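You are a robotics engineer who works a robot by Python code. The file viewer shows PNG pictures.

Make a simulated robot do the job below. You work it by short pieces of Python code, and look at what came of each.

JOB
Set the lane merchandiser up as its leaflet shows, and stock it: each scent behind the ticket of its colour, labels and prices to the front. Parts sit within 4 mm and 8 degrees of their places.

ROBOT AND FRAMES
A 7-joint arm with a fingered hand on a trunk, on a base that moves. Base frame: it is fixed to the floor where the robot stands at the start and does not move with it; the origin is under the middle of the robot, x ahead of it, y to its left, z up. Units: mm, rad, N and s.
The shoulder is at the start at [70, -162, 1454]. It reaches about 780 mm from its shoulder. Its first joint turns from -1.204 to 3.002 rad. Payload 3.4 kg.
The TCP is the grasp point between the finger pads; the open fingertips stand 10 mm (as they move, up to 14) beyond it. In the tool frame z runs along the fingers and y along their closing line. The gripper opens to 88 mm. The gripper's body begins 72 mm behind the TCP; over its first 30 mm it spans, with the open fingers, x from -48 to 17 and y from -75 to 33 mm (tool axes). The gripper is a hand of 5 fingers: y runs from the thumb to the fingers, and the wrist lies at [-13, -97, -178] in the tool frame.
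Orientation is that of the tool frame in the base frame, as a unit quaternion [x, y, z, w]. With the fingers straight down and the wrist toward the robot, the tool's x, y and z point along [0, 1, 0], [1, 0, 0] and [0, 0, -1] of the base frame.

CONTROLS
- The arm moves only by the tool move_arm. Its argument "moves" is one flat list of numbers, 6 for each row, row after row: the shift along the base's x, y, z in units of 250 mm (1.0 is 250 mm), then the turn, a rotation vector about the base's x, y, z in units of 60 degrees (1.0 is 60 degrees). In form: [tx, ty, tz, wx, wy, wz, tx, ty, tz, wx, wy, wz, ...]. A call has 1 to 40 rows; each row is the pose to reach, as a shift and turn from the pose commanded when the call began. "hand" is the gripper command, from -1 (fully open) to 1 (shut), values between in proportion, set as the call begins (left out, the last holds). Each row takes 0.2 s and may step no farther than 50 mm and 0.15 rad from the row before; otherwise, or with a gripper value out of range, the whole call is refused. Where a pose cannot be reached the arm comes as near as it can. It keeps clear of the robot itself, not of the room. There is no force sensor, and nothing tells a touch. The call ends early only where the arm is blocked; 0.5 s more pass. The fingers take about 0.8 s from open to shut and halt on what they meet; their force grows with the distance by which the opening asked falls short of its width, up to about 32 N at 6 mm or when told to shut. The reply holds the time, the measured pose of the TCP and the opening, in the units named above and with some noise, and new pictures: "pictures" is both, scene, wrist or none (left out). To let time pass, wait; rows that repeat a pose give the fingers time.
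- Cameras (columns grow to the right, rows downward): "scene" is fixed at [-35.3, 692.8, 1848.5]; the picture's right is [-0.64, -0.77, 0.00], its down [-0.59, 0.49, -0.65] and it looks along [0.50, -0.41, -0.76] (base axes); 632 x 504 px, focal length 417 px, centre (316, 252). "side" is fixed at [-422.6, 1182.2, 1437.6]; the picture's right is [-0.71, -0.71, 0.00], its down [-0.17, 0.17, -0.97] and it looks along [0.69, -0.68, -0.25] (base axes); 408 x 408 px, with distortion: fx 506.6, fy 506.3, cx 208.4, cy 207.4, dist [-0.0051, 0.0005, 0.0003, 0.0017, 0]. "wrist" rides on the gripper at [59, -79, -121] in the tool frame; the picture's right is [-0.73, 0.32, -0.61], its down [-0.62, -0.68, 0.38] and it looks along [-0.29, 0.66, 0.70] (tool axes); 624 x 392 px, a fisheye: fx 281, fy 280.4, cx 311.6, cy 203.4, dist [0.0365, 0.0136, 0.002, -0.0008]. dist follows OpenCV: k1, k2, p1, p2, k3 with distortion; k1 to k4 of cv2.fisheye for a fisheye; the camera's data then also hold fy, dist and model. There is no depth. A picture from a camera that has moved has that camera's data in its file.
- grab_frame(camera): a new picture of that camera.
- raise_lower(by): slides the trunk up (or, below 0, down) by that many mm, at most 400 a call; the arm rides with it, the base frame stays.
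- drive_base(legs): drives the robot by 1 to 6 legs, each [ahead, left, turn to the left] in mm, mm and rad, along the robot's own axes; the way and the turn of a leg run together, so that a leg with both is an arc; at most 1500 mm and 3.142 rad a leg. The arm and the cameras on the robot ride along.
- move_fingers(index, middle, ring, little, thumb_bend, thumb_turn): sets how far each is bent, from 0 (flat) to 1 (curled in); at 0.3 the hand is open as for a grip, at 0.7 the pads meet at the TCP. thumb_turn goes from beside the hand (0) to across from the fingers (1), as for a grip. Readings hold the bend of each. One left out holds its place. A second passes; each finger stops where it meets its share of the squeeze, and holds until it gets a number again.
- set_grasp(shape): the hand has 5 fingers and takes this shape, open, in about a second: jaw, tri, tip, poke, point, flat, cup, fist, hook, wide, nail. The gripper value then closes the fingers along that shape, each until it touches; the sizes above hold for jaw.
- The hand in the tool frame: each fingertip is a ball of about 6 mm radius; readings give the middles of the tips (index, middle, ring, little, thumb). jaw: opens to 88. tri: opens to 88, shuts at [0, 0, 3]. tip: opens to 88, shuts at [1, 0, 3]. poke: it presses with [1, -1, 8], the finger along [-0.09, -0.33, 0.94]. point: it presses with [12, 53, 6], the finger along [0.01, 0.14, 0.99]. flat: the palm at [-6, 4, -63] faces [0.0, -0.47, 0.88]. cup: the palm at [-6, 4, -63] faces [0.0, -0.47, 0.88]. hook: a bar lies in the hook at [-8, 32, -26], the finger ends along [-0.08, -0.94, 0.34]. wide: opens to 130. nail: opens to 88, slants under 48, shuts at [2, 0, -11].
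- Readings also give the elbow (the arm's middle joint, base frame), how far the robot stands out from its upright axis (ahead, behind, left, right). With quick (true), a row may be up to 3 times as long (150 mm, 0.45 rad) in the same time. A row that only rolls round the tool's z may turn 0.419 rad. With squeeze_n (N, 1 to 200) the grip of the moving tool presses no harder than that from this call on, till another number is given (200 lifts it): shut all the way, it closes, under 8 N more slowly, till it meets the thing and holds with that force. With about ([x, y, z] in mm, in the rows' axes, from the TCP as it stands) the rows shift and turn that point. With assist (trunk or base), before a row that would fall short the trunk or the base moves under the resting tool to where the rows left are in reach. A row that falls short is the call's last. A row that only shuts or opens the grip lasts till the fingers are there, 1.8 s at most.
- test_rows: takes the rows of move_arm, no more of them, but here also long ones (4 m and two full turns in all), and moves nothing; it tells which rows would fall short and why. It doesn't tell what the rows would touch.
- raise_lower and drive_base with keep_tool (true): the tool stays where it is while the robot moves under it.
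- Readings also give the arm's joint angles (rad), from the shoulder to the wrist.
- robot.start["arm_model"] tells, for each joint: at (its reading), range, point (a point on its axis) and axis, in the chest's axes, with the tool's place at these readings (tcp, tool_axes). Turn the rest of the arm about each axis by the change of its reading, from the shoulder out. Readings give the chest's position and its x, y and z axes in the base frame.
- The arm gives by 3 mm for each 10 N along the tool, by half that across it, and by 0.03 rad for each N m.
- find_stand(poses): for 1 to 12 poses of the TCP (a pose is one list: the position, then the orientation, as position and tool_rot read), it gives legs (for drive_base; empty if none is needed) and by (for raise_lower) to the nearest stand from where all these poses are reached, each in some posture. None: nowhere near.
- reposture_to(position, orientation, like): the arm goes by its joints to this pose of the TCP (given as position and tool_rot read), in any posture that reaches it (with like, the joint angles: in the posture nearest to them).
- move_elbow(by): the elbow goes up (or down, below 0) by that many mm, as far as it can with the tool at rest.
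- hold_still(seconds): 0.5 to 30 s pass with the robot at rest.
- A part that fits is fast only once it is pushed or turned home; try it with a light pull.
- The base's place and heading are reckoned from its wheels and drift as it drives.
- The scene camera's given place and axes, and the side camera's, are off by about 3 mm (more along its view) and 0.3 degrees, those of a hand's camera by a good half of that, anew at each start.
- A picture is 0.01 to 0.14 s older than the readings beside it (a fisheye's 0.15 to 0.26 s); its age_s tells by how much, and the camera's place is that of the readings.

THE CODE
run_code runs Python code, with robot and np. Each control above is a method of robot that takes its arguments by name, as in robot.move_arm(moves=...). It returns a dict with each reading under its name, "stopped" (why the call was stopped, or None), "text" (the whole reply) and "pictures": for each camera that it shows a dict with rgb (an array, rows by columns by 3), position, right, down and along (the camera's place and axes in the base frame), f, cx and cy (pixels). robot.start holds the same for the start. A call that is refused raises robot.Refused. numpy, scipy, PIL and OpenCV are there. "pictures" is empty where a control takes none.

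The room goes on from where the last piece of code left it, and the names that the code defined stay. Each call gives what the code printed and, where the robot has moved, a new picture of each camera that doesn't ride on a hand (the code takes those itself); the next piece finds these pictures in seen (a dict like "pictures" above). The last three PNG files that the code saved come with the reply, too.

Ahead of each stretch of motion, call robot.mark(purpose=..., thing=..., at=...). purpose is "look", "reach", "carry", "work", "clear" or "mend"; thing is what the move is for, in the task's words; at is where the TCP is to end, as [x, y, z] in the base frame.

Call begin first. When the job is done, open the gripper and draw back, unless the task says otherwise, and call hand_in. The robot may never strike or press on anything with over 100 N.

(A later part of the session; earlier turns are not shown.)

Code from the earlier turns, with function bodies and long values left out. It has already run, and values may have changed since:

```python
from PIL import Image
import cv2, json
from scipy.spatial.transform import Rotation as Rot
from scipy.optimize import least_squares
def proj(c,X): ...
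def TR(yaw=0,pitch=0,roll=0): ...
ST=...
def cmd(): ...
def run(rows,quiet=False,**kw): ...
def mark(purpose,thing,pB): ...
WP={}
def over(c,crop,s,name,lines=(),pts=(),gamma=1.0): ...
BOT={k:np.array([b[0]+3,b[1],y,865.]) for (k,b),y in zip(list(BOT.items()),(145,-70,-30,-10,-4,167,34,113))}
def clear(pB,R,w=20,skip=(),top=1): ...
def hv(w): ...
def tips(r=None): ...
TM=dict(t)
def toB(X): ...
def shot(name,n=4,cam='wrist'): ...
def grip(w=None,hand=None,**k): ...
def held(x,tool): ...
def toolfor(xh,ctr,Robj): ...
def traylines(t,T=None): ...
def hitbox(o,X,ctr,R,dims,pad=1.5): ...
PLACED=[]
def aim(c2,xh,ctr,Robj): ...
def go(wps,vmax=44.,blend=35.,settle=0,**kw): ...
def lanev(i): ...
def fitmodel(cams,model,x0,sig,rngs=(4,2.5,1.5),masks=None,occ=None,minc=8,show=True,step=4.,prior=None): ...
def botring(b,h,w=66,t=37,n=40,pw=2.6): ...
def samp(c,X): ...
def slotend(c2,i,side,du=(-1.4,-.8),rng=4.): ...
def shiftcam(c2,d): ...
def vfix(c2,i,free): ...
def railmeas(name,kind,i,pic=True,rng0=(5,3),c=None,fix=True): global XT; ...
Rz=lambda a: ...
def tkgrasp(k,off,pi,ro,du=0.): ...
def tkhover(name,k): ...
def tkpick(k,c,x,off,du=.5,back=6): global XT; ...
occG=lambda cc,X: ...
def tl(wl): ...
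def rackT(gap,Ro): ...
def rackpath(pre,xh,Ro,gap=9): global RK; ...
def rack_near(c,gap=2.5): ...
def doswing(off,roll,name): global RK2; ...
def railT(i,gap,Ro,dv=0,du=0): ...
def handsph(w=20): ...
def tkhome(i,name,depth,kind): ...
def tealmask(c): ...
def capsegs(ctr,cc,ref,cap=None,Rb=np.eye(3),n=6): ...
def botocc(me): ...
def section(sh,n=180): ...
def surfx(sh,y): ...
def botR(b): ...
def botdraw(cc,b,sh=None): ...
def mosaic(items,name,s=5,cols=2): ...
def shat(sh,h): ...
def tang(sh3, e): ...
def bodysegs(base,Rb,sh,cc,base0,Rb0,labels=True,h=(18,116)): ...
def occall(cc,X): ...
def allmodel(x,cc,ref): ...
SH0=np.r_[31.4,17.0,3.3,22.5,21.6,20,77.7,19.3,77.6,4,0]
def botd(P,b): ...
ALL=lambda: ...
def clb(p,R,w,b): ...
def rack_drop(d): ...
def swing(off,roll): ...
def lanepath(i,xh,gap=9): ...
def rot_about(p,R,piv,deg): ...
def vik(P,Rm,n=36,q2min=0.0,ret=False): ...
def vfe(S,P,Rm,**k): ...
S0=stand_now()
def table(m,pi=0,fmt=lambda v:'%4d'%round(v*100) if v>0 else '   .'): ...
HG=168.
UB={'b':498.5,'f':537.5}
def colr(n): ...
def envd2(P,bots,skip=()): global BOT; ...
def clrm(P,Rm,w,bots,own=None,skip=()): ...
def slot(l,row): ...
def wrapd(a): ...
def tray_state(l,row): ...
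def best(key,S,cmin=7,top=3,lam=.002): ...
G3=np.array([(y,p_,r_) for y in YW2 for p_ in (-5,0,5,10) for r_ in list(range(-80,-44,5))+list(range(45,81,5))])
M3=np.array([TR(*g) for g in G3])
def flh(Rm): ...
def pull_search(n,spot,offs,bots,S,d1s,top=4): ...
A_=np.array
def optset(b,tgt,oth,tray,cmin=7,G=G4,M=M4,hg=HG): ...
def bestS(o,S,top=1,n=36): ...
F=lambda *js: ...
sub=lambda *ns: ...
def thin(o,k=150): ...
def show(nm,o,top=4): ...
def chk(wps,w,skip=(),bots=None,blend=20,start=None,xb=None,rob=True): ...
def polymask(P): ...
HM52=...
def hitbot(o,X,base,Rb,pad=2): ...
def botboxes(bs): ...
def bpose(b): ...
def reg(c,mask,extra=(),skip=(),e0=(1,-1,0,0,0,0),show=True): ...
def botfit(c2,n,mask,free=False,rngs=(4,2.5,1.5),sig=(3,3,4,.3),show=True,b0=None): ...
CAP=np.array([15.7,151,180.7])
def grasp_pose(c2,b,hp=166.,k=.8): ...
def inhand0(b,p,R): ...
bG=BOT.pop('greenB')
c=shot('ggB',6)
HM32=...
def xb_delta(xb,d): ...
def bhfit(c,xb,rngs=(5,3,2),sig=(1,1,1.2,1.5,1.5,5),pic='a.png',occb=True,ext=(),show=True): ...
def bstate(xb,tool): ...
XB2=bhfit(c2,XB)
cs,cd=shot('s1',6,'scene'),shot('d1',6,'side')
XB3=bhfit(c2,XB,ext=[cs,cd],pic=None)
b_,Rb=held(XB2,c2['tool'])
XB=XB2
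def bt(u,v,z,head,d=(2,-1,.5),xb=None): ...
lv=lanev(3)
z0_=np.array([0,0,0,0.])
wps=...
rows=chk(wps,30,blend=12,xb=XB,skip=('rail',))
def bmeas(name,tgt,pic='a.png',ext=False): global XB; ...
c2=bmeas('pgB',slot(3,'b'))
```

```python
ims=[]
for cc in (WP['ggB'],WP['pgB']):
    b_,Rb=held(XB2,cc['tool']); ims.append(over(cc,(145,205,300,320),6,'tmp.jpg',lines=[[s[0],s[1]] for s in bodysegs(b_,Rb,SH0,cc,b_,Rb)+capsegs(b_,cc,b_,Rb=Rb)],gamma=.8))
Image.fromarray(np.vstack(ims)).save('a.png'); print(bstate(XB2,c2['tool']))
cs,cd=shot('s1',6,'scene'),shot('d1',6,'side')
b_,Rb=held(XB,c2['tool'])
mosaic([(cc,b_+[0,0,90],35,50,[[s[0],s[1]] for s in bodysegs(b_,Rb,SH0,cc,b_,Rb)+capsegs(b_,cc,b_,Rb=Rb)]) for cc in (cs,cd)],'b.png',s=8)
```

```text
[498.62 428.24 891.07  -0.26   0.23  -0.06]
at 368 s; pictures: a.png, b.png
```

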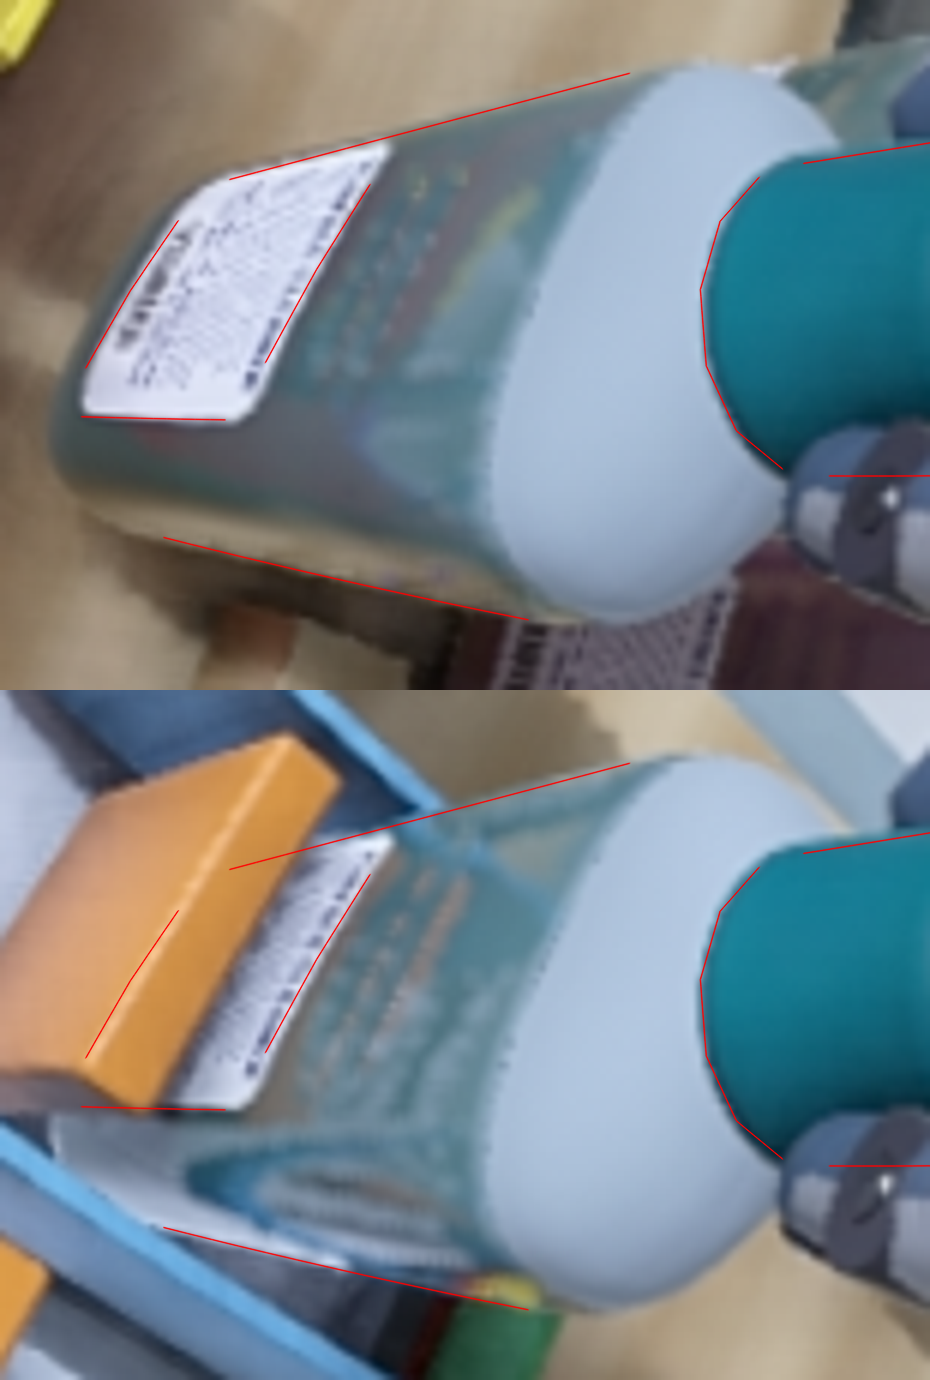

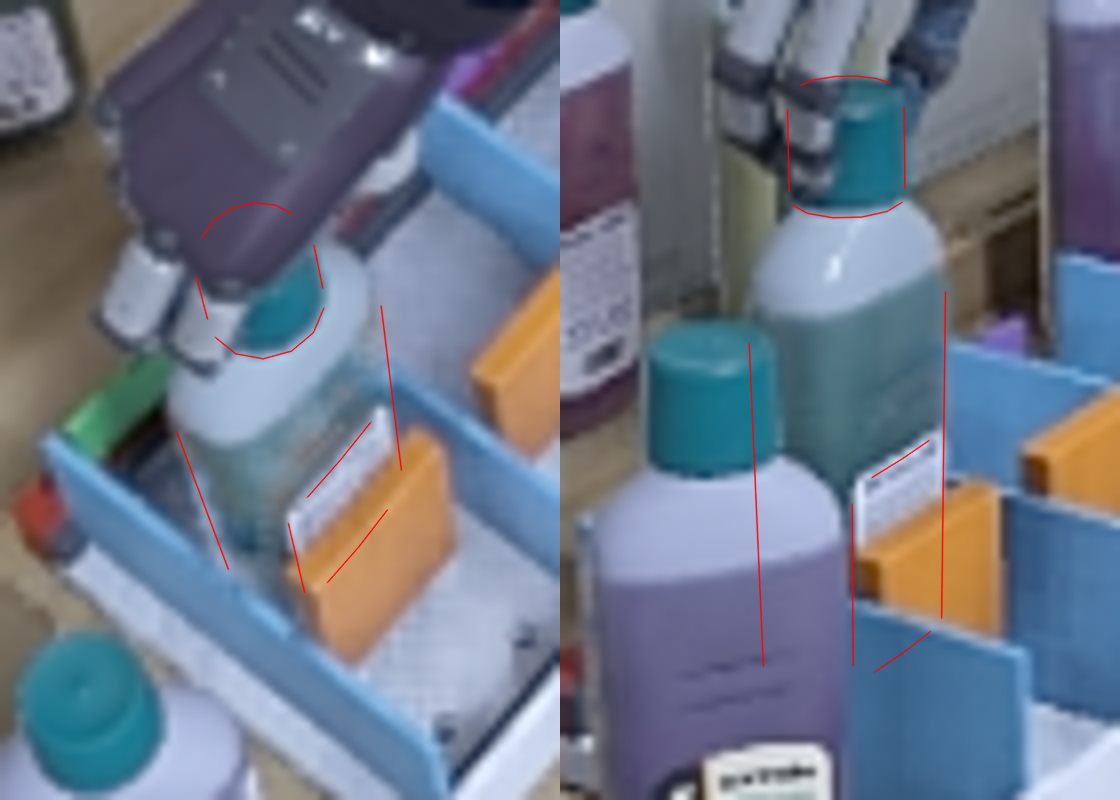

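```python
XB=XB2
def setdown(c2,tgt,name,key,wopen=46,extra=0.8,gain=1.):
    s=bstate(XB,c2['tool']); p,R=aim(c2,XB,[tgt[0],tgt[1],tgt[3]],Rz(tgt[2])); p0,R0=cmd(); dz=p0[2]-p[2]
    print('   correction',(p-p0).round(1),np.degrees(Rot.from_matrix(R@R0.T).as_rotvec()).round(1))
    q=p-[0,0,extra]
    run([(np.r_[p[:2],p[2]+max(dz*.6,2.5)],R),(np.r_[p[:2],p[2]+1.5],R),(q,R)])
    mark('clear',name,q+R@[0,0,-35]); grip(wopen)
    BOT[key]=np.array(tgt,float)
setdown(c2,slot(3,'b'),'jasmine bottle','b3')
c=shot('qgB',6); c2=reg(c,HM52|HM32)
x,L=botfit(c2,'b3',HM52|HM32,rngs=(2.5,1.5)); print(x)
over(c2,(100,130,400,350),4.5,'a.png',lines=L,gamma=.8)
```

```text
correction [-0.8  1.3 -7.1] [-0.1 -0.2  0.3]
t 368.6 p [ 499.3  430.3 1053.9] err [-1.3  1.1  0.5] rot err [-0.23  0.22  0.09] grip 23.0 stopped None
   q [ 0.48  0.55 -0.85  1.78  0.37 -1.07  0.07] elbow [ 445.   74. 1217.] chest [  78.  140. 1453.]
   tips [[7.3, 29.6, 2.9], [-6.6, 29.3, 4.2], [-21.2, -6.7, -47.9], [-31.2, -6.8, -53.1], [0.4, -29.7, 3.0]] bend [0.49, 0.49, 0.96, 0.97, 0.49, 1.0] w 46.0
   fit n [71] med|r| [0.15] sd [0.65 0.95 0.39 0.19 0.14 0.08]
   tray seen off by [ 2.54  0.78  0.32 -0.06  0.1   0.15]
   fit n [39] med|r| [0.34] sd [0.13 0.15 0.45 0.22]
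[499.25 428.46   2.79 884.02]
at 370 s; pictures: scene, side, a.png
```

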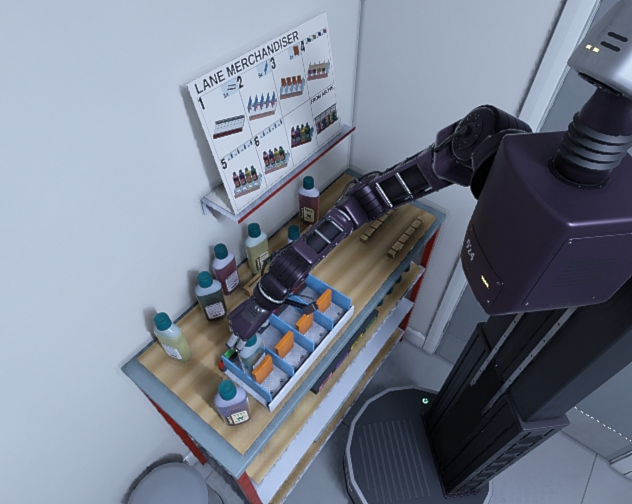

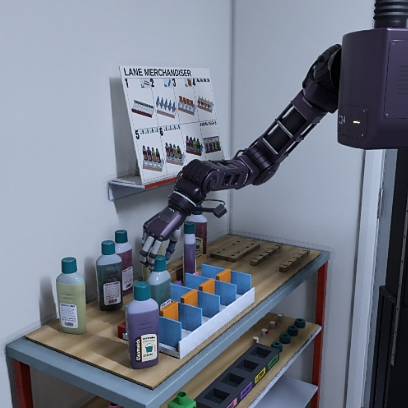

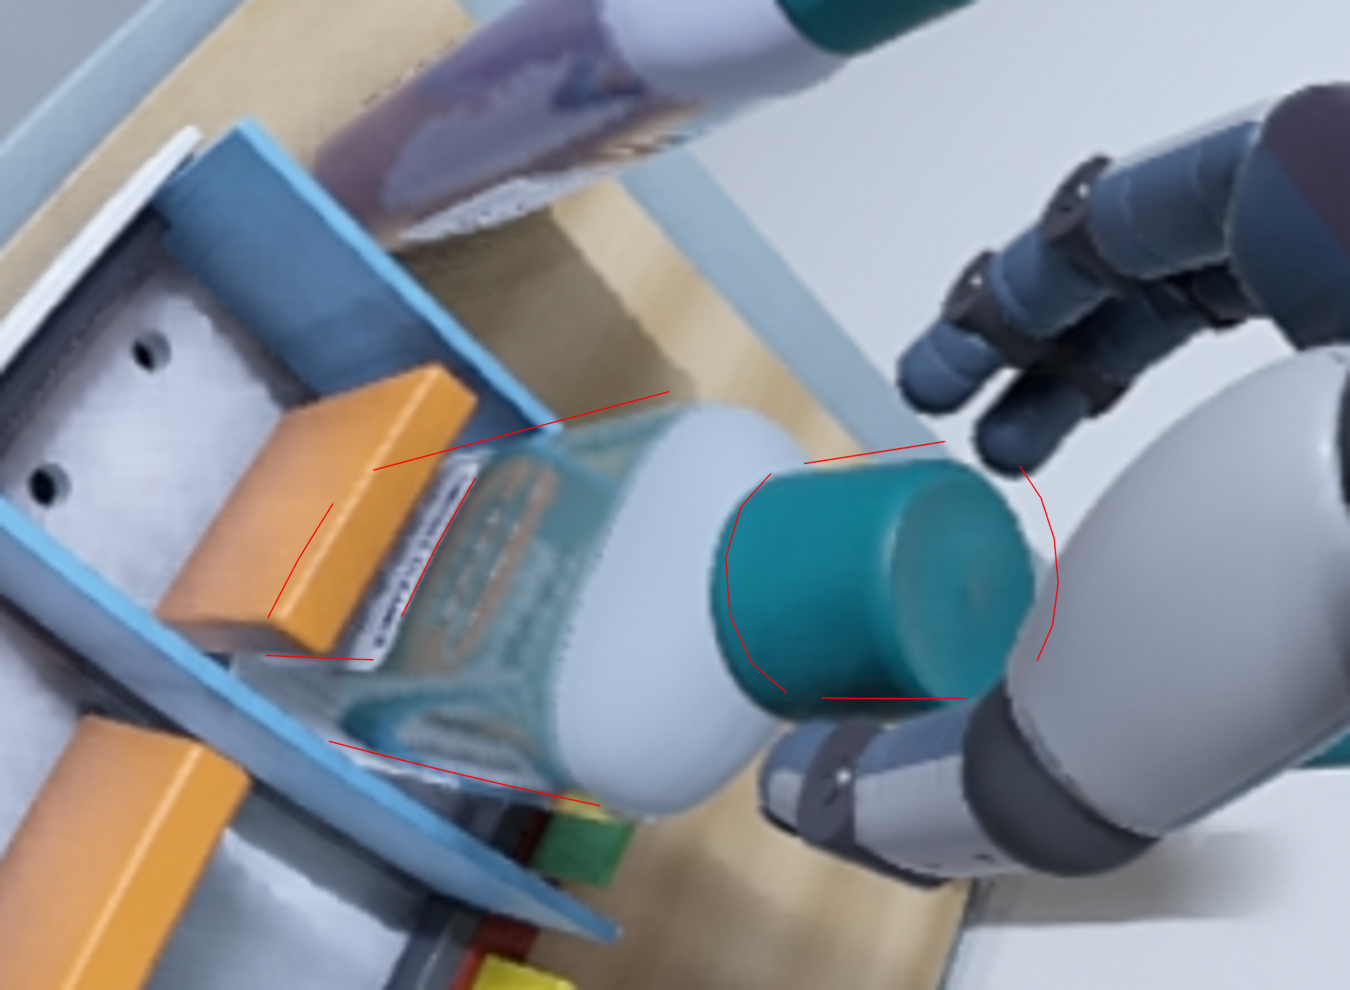

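```python
x,L=botfit(c2,'b3',HM52|HM32,rngs=(8,5,3,2),sig=(4,4,4,4)); print(x)
over(c2,(100,130,400,350),4.5,'a.png',lines=L,gamma=.8)
cs,cd=shot('s2',8,'scene'),shot('d2',8,'side')
b_,Rb=bpose(x)
mosaic([(cc,b_+[0,0,90],35,50,[[s[0],s[1]] for s in bodysegs(b_,Rb,SH0,cc,b_,Rb)+capsegs(b_,cc,b_,Rb=Rb)]) for cc in (cs,cd)],'b.png',s=8)
print(c2['tool'][0],WP['pgB']['tool'][0],c['tool'][0])
```

```text
fit n [64] med|r| [0.22] sd [0.2  0.15 0.36 0.3 ]
[498.66 425.65   1.4  882.83]
[ 496.96  428.52 1054.  ] [ 500.67  427.52 1061.33] [ 499.15  429.43 1054.08]
at 370 s; pictures: a.png, b.png
```

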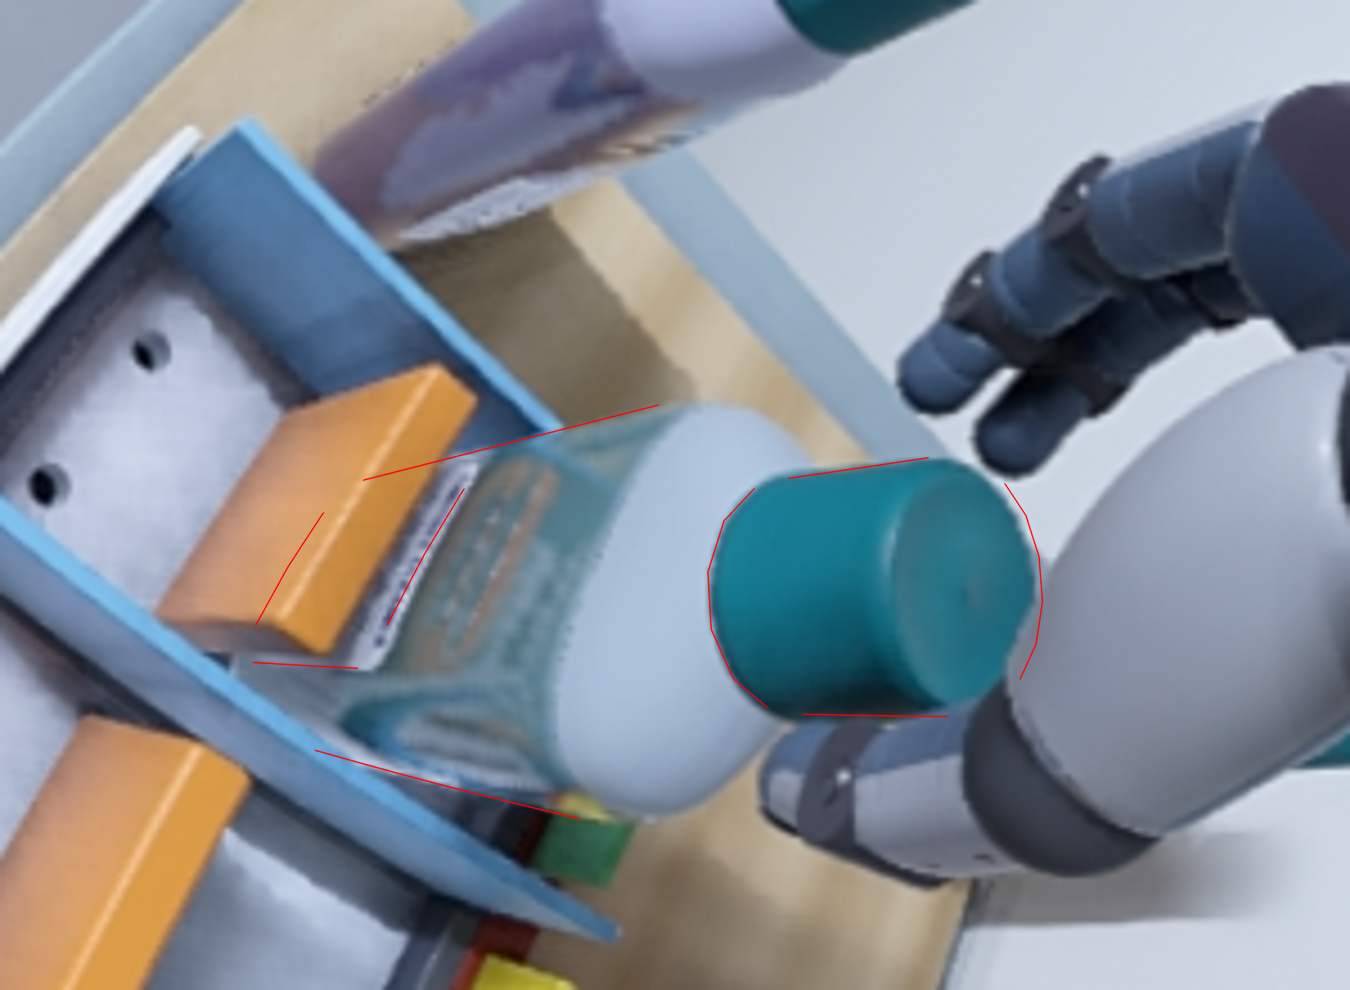

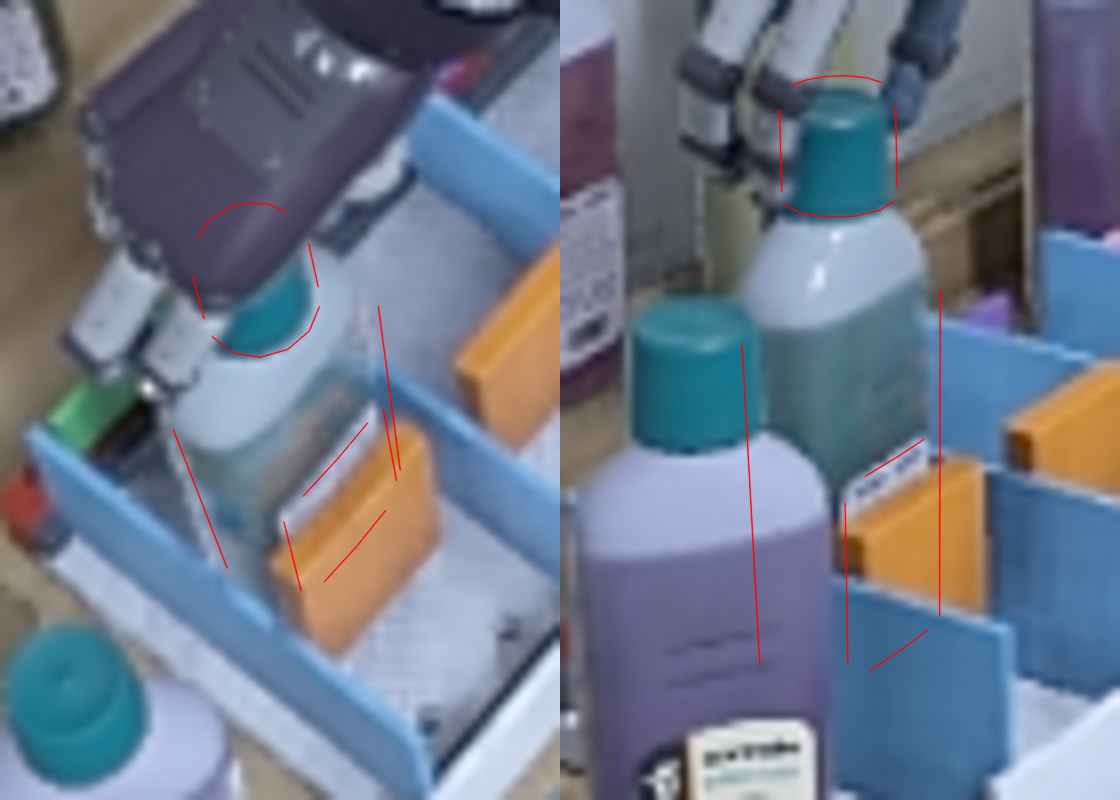

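```python
def botfit3(c2,n,mask,ext,b0=None,sig=(4,4,4,4),rngs=(6,3,2),show=True,hand=True):
    b0=BOT[n] if b0 is None else b0
    capm=lambda x,cc,ref:capsegs(bpose(x)[0],cc,bpose(ref)[0]); bodm=lambda x,cc,ref:bodysegs(*bpose(x),SH0,cc,*bpose(ref))
    T_=c2['tool'] if c2 is not None else (toB(ST['last']['position']),cmd()[1]); Sp=handsph(46); Pc=T_[0]+Sp[:,:3]@T_[1].T
    def occ(cc,X):
        o=cc['position']
        if cc.get('model')!='fisheye' and hand:
            d=X-o; L_=np.linalg.norm(d); d=d/L_; t_=(Pc-o)@d
            if ((np.linalg.norm(Pc-o-t_[:,None]*d,axis=1)<Sp[:,3]+5)&(t_<L_+10)).any(): return True
        return any(hitbot(o,X,*bpose(b)) for k,b in BOT.items() if k!=n) or any(hitbox(o,X,*b_,pad=3) for b_ in PLACED)
    cams=([c2] if c2 is not None else [])+list(ext); mk=([mask] if c2 is not None else [])+[None]*len(ext)
    tms=[dict(tealmask(cc),k='cap') for cc in cams]
    x=fitmodel(tms[:1] if c2 is not None else tms,capm,b0,sig,rngs=rngs,masks=mk,occ=occ,step=2.5,show=False,minc=30)
    if show: print('   caps only',x)
    x=fitmodel(cams,lambda x,cc,ref:capm(x,cc,ref)+bodm(x,cc,ref),x,sig,rngs=(2,1.5,1.25),masks=mk,occ=occ,step=2.5,show=show,prior=b0)
    return x
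x=botfit3(c2,'b3',HM52|HM32,[cs,cd],b0=np.array([498.5,429,0,881.])); print(x)
over(c2,(100,130,400,350),4.5,'a.png',lines=botdraw(c2,x),gamma=.8)
mosaic([(cc,bpose(x)[0]+[0,0,90],35,50,botdraw(cc,x)) for cc in (cs,cd)],'b.png',s=8)
```

```text
caps only [503.   429.24   0.   877.01]
   fit n [80, 20, 12] med|r| [0.22, 0.19, 0.48] sd [0.11 0.11 0.37 0.17]
[501.71 428.58   3.04 878.44]
at 370 s; pictures: a.png, b.png
```

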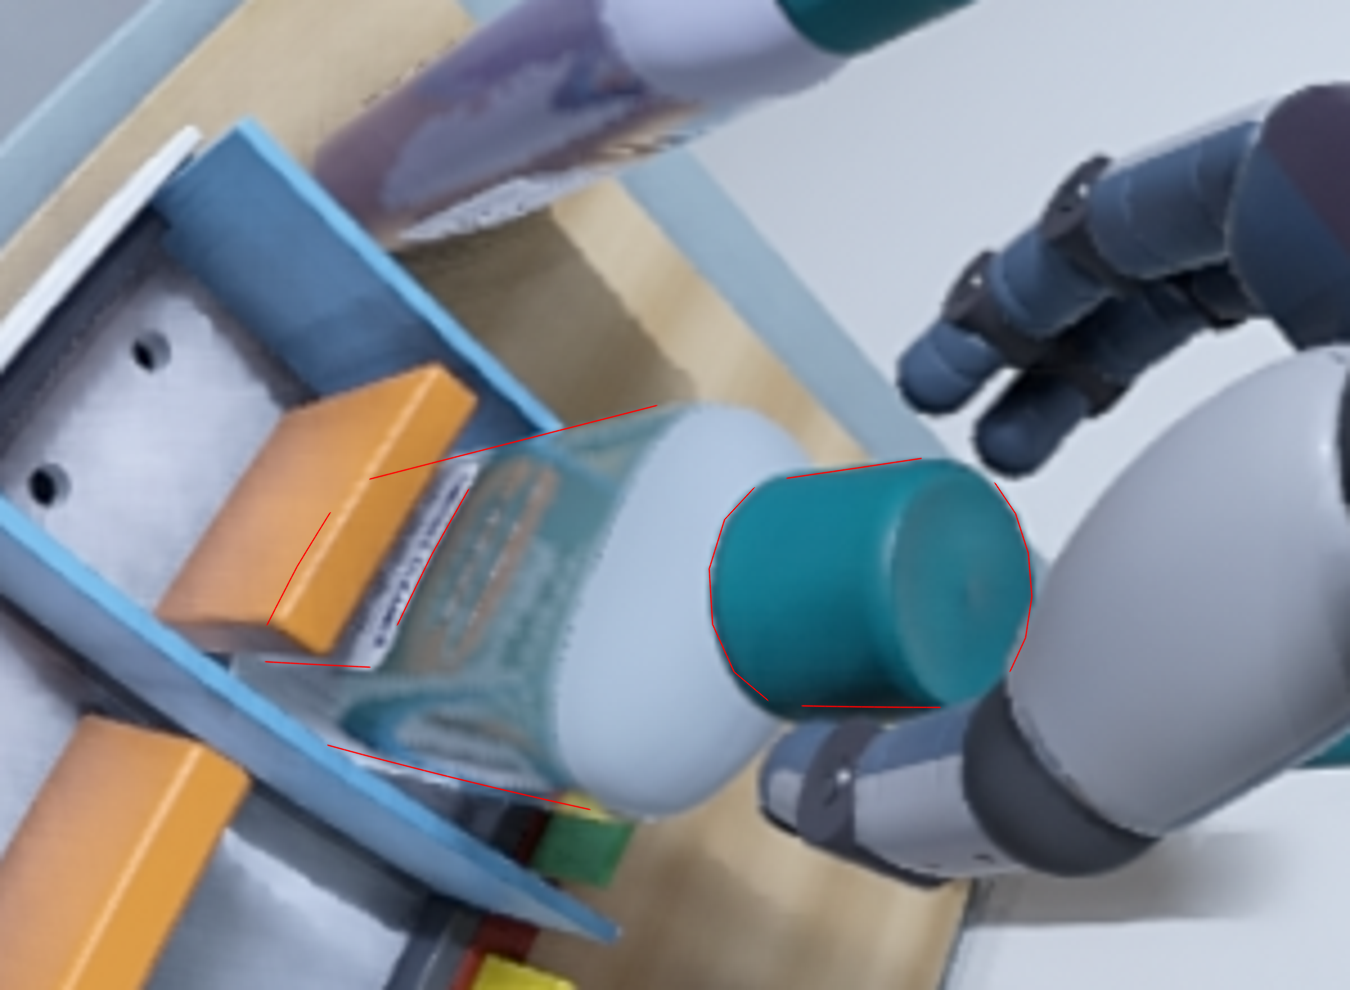

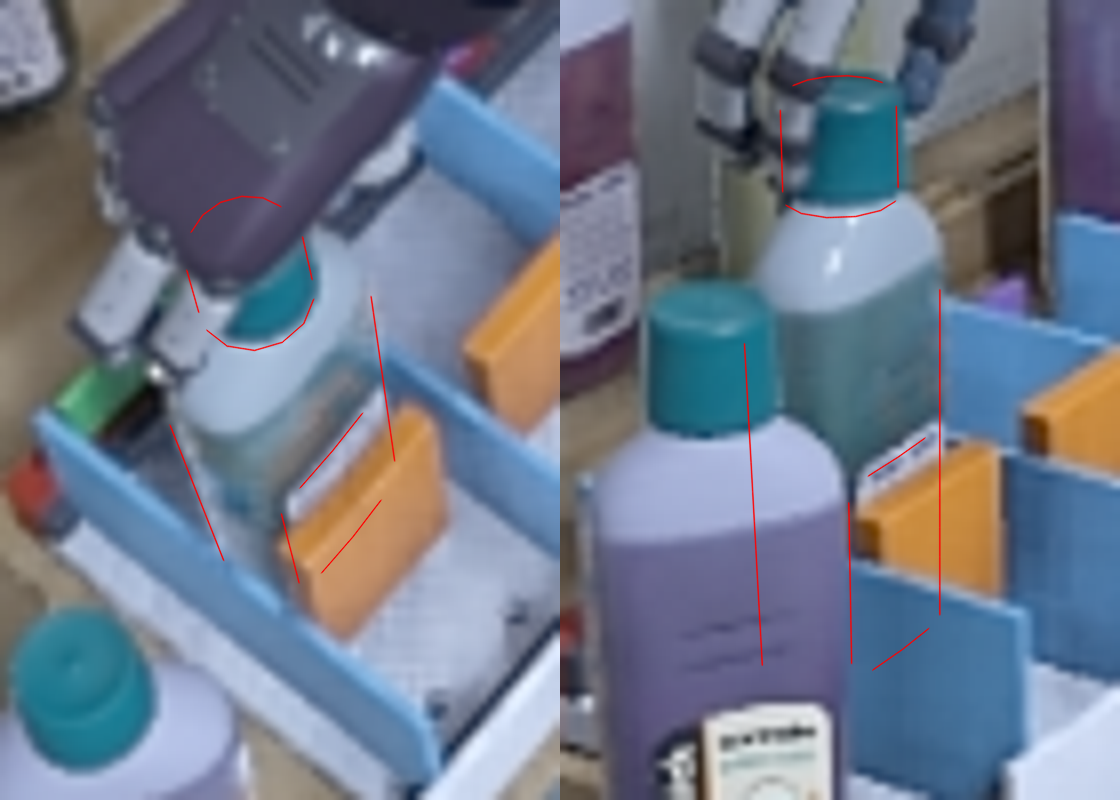

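```python
def tshift(ca,cb,X,hw,hh,rng=8):
    uv=proj(ca,X); A_=ca['rgb'].astype(np.float32); B_=cb['rgb'].astype(np.float32)
    gx,gy=np.meshgrid(np.arange(-hw,hw+.1,.5),np.arange(-hh,hh+.1,.5))
    sm=lambda I,d:cv2.remap(I,(gx+uv[0]+d[0]).astype(np.float32),(gy+uv[1]+d[1]).astype(np.float32),cv2.INTER_CUBIC)
    T=sm(A_,(0,0)); f=lambda d:np.mean(np.minimum(np.abs(sm(B_,d)-T),30))
    d=min(((a,b) for a in np.arange(-rng,rng+.1,.5) for b in np.arange(-rng,rng+.1,.5)),key=f)
    d=min(((d[0]+a,d[1]+b) for a in np.arange(-.5,.51,.1) for b in np.arange(-.5,.51,.1)),key=f); return np.array(d),f(d)
b0_=np.array([498.6,428.2,891.07]); obs=[]
for a_,b_ in (('s1','s2'),('d1','d2')):
    for h,off_,hw,hh in ((138,[0,0,0],7,5),(128,[-10,5,0],6,4),(76,[-17,0,0],5,3)):
        X=b0_+[0,0,h]+np.array(off_); d,e=tshift(WP[a_],WP[b_],X,hw,hh); print(a_,h,d,round(e,1)); obs.append((WP[a_],X,d))
s=least_squares(lambda t:np.concatenate([proj(cc,X+t)-proj(cc,X)-d for cc,X,d in obs]),np.zeros(3),loss='soft_l1',f_scale=.2); print(s.x,b0_+s.x,s.fun.round(2))
```

```text
s1 138 [0.2 1.8] 7.3
s1 128 [0.2 1.7] 4.0
s1 76 [-3.9  4.5] 15.8
d1 138 [-0.   4.3] 3.3
d1 128 [-0.   4.3] 2.5
d1 76 [0.1 4. ] 17.1
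[  0.75  -0.1  -10.  ] [499.35 428.1  881.07] [ 0.12  0.16  0.1   0.2   4.14 -2.77 -0.14 -0.1  -0.15 -0.09 -0.26  0.1 ]
at 370 s; pictures: none, as the robot has not moved
```

```python
FZ=880.3
def slot(l,row): return np.array([UB[row],lanev(l),0,FZ])
BOT['b3']=np.array([499.8,428.2,1.5,FZ])
b=BOT['yellowB']; oth={k:v for k,v in BOT.items() if k!='yellowB'}; pk=np.array([b[0],b[1],865+HG]); N=len(G3); T_=lambda x:np.tile(x,(N,1))
offs=[A_([0,0,20]),A_([-2,0,43]),A_([-40,12,52]),A_([-75,25,85])]
pre=T_(pk)-40*M3[:,:,2]
cl=np.min([clrm(T_(pk),M3,50,oth,b),clrm(pre,M3,52,oth)]+[clrm(T_(pk+o),M3,32,oth) for o in offs],0)
ik=np.min([vfe(S0,T_(pk+o),M3) for o in [np.zeros(3)]+offs],0); ok=np.where((cl>8)&(ik>.15))[0]
for d1 in (95,105,115,125):
    R2=Rz(d1)@M3[ok]; mid=np.array([517.5,lanev(2),b[2]+d1,FZ]); ps=np.tile([mid[0],mid[1],FZ+HG],(len(ok),1))
    c2_=np.minimum(clrm(ps,R2,50,oth,mid),clrm(ps+[0,0,75],R2,32,oth)); i2=np.minimum(vfe(S0,ps,R2),vfe(S0,ps+[0,0,75],R2))
    sc=np.minimum(np.minimum(ik[ok],i2),.35)+.015*np.minimum(np.minimum(cl[ok],c2_),14)-.003*np.abs(G3[ok,1])
    print('turn',d1,round(wrapd(b[2]+d1)),[(G3[ok[j]].tolist(),round(ik[ok[j]],2).item(),round(i2[j],2).item(),int(cl[ok[j]]),int(c2_[j])) for j in np.argsort(-sc)[:4]])
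for g in ((45,0,-75),(40,0,-75),(50,0,-75),(45,0,-70),(45,0,-80)):
    R_=TR(*g); print(g,[clear(pk+o,R_,40,skip=('yellowB',),top=2) for o in [np.zeros(3)]+offs])
```

```text
turn 95 -98 [([55, 0, -75], 0.39, 0.68, 12, 12), ([60, 0, -75], 0.47, 0.68, 12, 12), ([65, 0, -75], 0.53, 0.58, 12, 12), ([70, 0, -75], 0.52, 0.57, 12, 12)]
turn 105 -88 [([55, 0, -75], 0.39, 0.58, 12, 12), ([60, 0, -75], 0.47, 0.57, 12, 12), ([65, 0, -75], 0.53, 0.49, 12, 12), ([65, 5, -75], 0.55, 0.41, 12, 12)]
turn 115 -78 [([55, 0, -75], 0.39, 0.49, 12, 12), ([55, 5, -75], 0.41, 0.41, 12, 12), ([55, 0, -80], 0.4, 0.42, 11, 11), ([50, 0, -75], 0.35, 0.57, 11, 12)]
turn 125 -68 [([50, 0, -75], 0.35, 0.37, 11, 10), ([50, -5, -75], 0.35, 0.45, 11, 11), ([50, -5, -80], 0.33, 0.38, 11, 11), ([45, 0, -80], 0.3, 0.42, 11, 11)]
(45, 0, -75) [[(36.2, 'pinkA'), (36.7, 'd1')], [(38.1, 'shelf'), (39.1, 'pinkA')], [(15.1, 'shelf'), (28.5, 'leaflet')], [(10.4, 'shelf'), (25.5, 'leaflet')], [(12.9, 'shelf'), (31.7, 'leaflet')]]
(40, 0, -75) [[(31.0, 'pinkA'), (35.4, 'd1')], [(34.3, 'pinkA'), (37.3, 'shelf')], [(15.1, 'shelf'), (27.6, 'leaflet')], [(10.2, 'shelf'), (23.9, 'leaflet')], [(10.5, 'shelf'), (29.4, 'leaflet')]]
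(50, 0, -75) [[(39.9, 'pinkA'), (40.9, 'wall')], [(38.2, 'shelf'), (40.9, 'wall')], [(15.4, 'shelf'), (29.2, 'leaflet')], [(11.3, 'shelf'), (27.4, 'leaflet')], [(15.2, 'shelf'), (34.0, 'leaflet')]]
(45, 0, -70) [[(36.3, 'pinkA'), (39.1, 'wall')], [(30.7, 'shelf'), (39.1, 'wall')], [(9.1, 'shelf'), (22.1, 'leaflet')], [(6.0, 'shelf'), (20.6, 'leaflet')], [(10.1, 'shelf'), (28.9, 'leaflet')]]
(45, 0, -80) [[(25.2, 'd1'), (35.9, 'pinkA')], [(37.6, 'pinkA'), (40.0, 'wall')], [(21.7, 'shelf'), (34.7, 'leaflet')], [(15.4, 'shelf'), (30.5, 'leaflet')], [(15.5, 'shelf'), (34.4, 'leaflet')]]
at 370 s; pictures: none, as the robot has not moved
```

```python
RG=TR(55,0,-78); pg=pk.copy()
p,R=cmd()
wps=[(p+R@[0,0,-30]+[0,0,8],R,20),([545,370,1105],TR(75,0,-38)),([615,262,1075],TR(58,0,-70)),(pg-RG[:,2]*70+[0,0,2],RG,30),(pg-RG[:,2]*36,RG,18)]
rows=chk(wps,54,blend=15,skip=())
XBp=inhand0(BOT['yellowB'],pg,RG); h0=BOT['yellowB'][2]
btp=lambda u,v,z,dh:bt(u,v,z,h0+dh,d=(0,0,0),xb=XBp)
lv=lanev(2)
w2=[btp(717,180,885,0),btp(716,180,908,0),btp(672,192,914,0),btp(632,205,945,5),btp(590,235,964,25),btp(530,lv-25,966,100),btp(517.5,lv,966,115),btp(517.5,lv,FZ+6,115)]
chk(w2,32,blend=12,start=(pg,RG),xb=XBp,bots=oth)
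print(tl(wps+[(pg,RG)]+w2))
```

```text
rows 16 hand (8.9, 'b3') at row 0, ik 0.13 at row 4 forearm axis (135, 's0') | every row is in reach
rows 22 hand (17.7, 'shelf') at row 2, ik 0.38 at row 7 bottle (2.6, 'holder') at row 1
every row is in reach
at 370 s; pictures: scene, side
```

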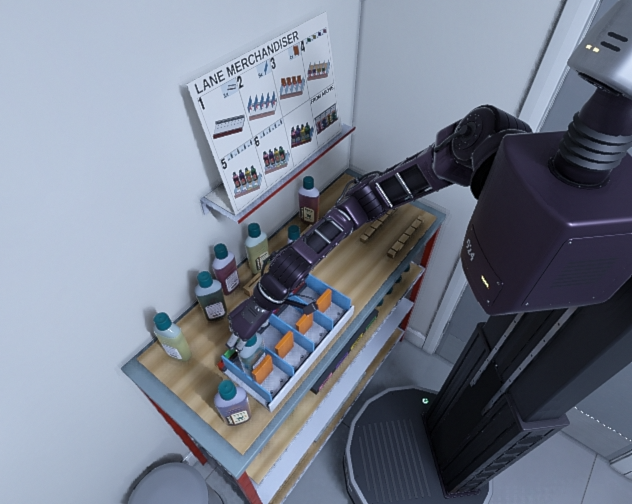

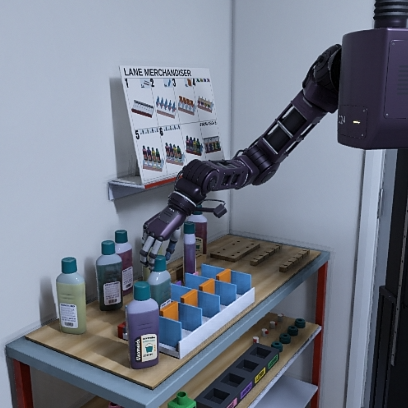

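```python
mark('reach','lemon bottle',pg)
go(wps,blend=15,settle=2,hand=hv(54)); tips()
c=shot('hyB',6)
over(c,(0,0,624,392),2,'a.png',lines=botdraw(c,BOT['yellowB'])+botdraw(c,BOT['pinkA'])+traylines(TM),gamma=.8)
```

```text
t 373.8 p [ 687.6  201.9 1043.1] err [-0.7  1.5  2.6] rot err [0.25 0.19 0.23] grip 53.5 stopped None
   q [ 0.08  0.53 -0.48  1.46 -1.   -1.06  0.33] elbow [ 374.    4. 1181.] chest [  78.  141. 1452.]
   tips [[8.5, 33.1, 3.0], [-6.9, 33.2, 4.0], [-21.1, -4.5, -46.5], [-30.9, -7.0, -52.9], [0.5, -34.0, 2.7]] bend [0.46, 0.45, 0.95, 0.96, 0.46, 0.99] w 53.5
at 374 s; pictures: scene, side, a.png
```

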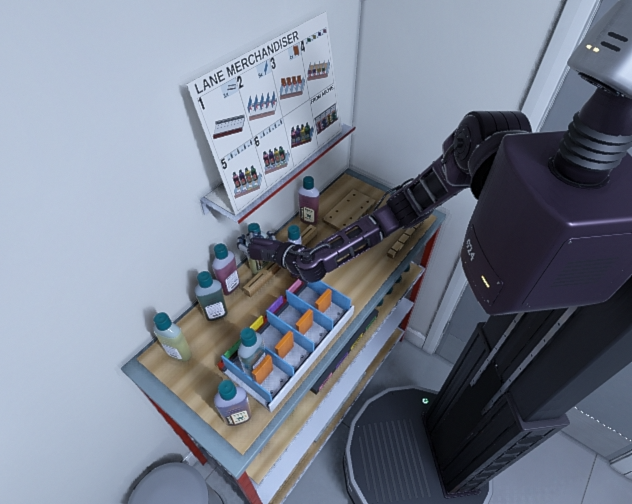

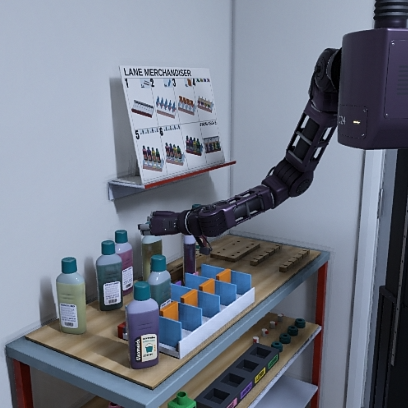

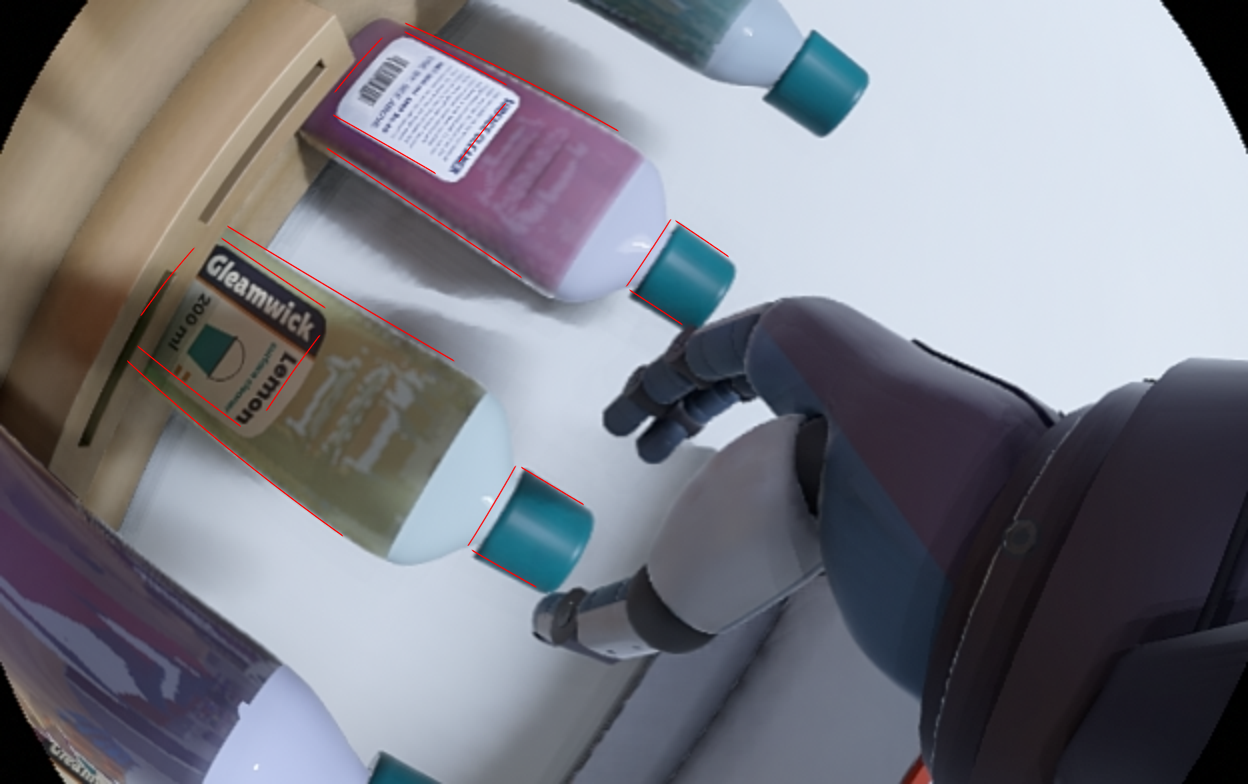

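```python
def capsegs(ctr,cc,ref,cap=None,Rb=np.eye(3),n=6):
    r,z0,z1=CAP if cap is None else cap; e=Rb.T@(cc['position']-ref); a=np.arctan2(e[1],e[0]); da=np.arccos(r/np.hypot(e[0],e[1]))
    f=lambda t,z,rr=r:ctr+Rb@np.array([rr*np.cos(t),rr*np.sin(t),z])
    S=[(f(a+s*da,z0+2),f(a+s*da,z1-5)) for s in (1,-1)]
    ts=np.linspace(a-da*.8,a+da*.8,n); S+=[(f(t0,z0),f(t1,z0)) for t0,t1 in zip(ts[:-1],ts[1:])]
    ts=np.linspace(a-.9,a+.9,n)+(np.pi if e[2]>z1 else 0); S+=[(f(t0,z1,r-1.2),f(t1,z1,r-1.2)) for t0,t1 in zip(ts[:-1],ts[1:])]
    return S
def shape_fit(c,names,mask):
    x0=np.r_[np.concatenate([BOT[n][:3] for n in names]),865.,CAP,SH0[[3,4,6,7,8]]]; k=3*len(names)
    def model(x,cc,ref):
        S=[]; sh=SH0.copy(); sh[[3,4,6,7,8]]=x[k+4:]
        for i in range(len(names)):
            b=np.r_[x[3*i:3*i+3],x[k]]; b0=np.r_[ref[3*i:3*i+3],ref[k]]
            S+=capsegs(bpose(b)[0],cc,bpose(b0)[0],cap=x[k+1:k+4])+bodysegs(*bpose(b),sh,cc,*bpose(b0),h=(38,116))
        return S
    x0[k]=867; x0[-3]+=1.5; x0[-1]+=1.5
    x=fitmodel([c],model,x0,[3,3,3]*len(names)+[3,.2,.1,1.5,1,1,2,2,2],rngs=(3,2,1.5,1.25),masks=[mask],step=3); return x,[[s[0],s[1]] for s in model(x,c,x)]
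x,L=shape_fit(c,['yellowB','pinkA'],HM52); print(x,BOT['yellowB'],BOT['pinkA'],c['tool'][0]-c['cmd'][0])
over(c,(50,0,390,310),4,'a.png',lines=L,gamma=.8)
```

```text
fit n [330] med|r| [0.12] sd [0.19 0.06 0.37 0.21 0.09 0.21 0.11 0.06 0.1  0.14 0.08 0.06 0.16 0.2  0.14]
[720.13 179.15 166.47 733.47 284.81   0.2  868.16  16.31 151.   179.22  21.66  21.29  77.83  21.57  79.47] [717.08 180.23 166.7  865.  ] [734.8  286.57   0.9  865.  ] [ 0.14 -0.43  2.36]
at 374 s; pictures: a.png
```

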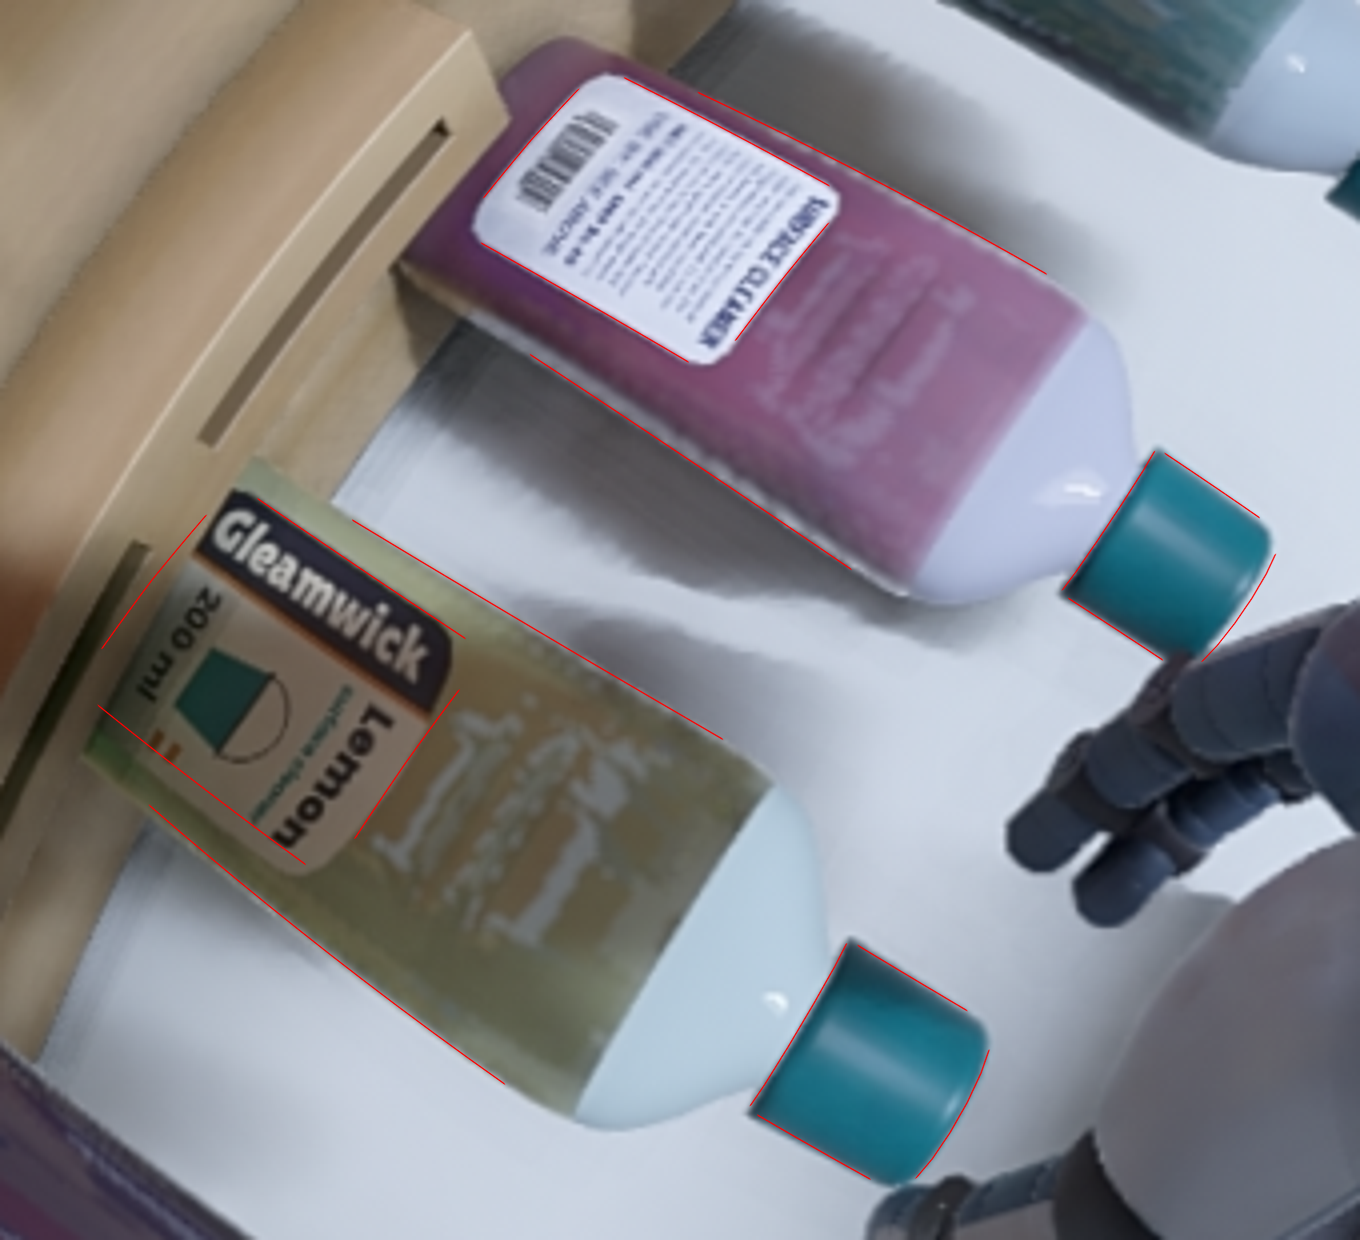

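```python
CAP=np.array([16.1,151,179.6]); SH0[[3,4,5,6,7,8]]=[22.3,21.4,21,78.8,21.2,79.4]
sv=BOT.pop('b3')
cg=reg(WP['ggB'],HM32,extra=[held(XB2,WP['ggB']['tool'])],show=False); Xn=bhfit(cg,XB2,rngs=(3,2),sig=(1.5,1.5,3,1.5,1.5,5),pic='b.png')
cp_=reg(WP['pgB'],HM32,extra=[held(XB2,WP['pgB']['tool'])],show=False); print('hover',bstate(Xn,cp_['tool']),'cap in tool',xb_delta(Xn,np.zeros(6))[:3]+Rot.from_rotvec(np.radians(Xn[3:])).as_matrix()@[0,0,166])
ch=reg(WP['hgB'],HM52,show=False,extra=[bpose(bG)]); BOT['greenB']=bG; x,L=botfit(ch,'greenB',HM52,sig=(3,3,4,3)); print('on bench',x); BOT.pop('greenB')
BOT['b3']=sv
x,L=botfit(c,'yellowB',HM52,sig=(3,3,4,3),b0=np.array([719,179.3,166.5,868.])); print(x)
over(c,(50,90,330,310),4.5,'a.png',lines=L,gamma=.8)
```

```text
fit n [104] med|r| [0.24] sd [0.31 0.26 0.43 0.11 0.11 0.23]
   change in hand [ 1.02  0.64 -0.89 -0.4   0.66  0.5 ]
hover [497.73 427.7  890.19   0.24   0.89   0.34] cap in tool [-1.54  1.29  5.29]
   fit n [111] med|r| [0.28] sd [0.15 0.09 0.29 0.18]
on bench [628.04 306.85  -9.88 867.19]
   fit n [165] med|r| [0.29] sd [0.16 0.05 0.33 0.06]
[719.62 179.39 170.63 867.96]
at 374 s; pictures: b.png, a.png
```

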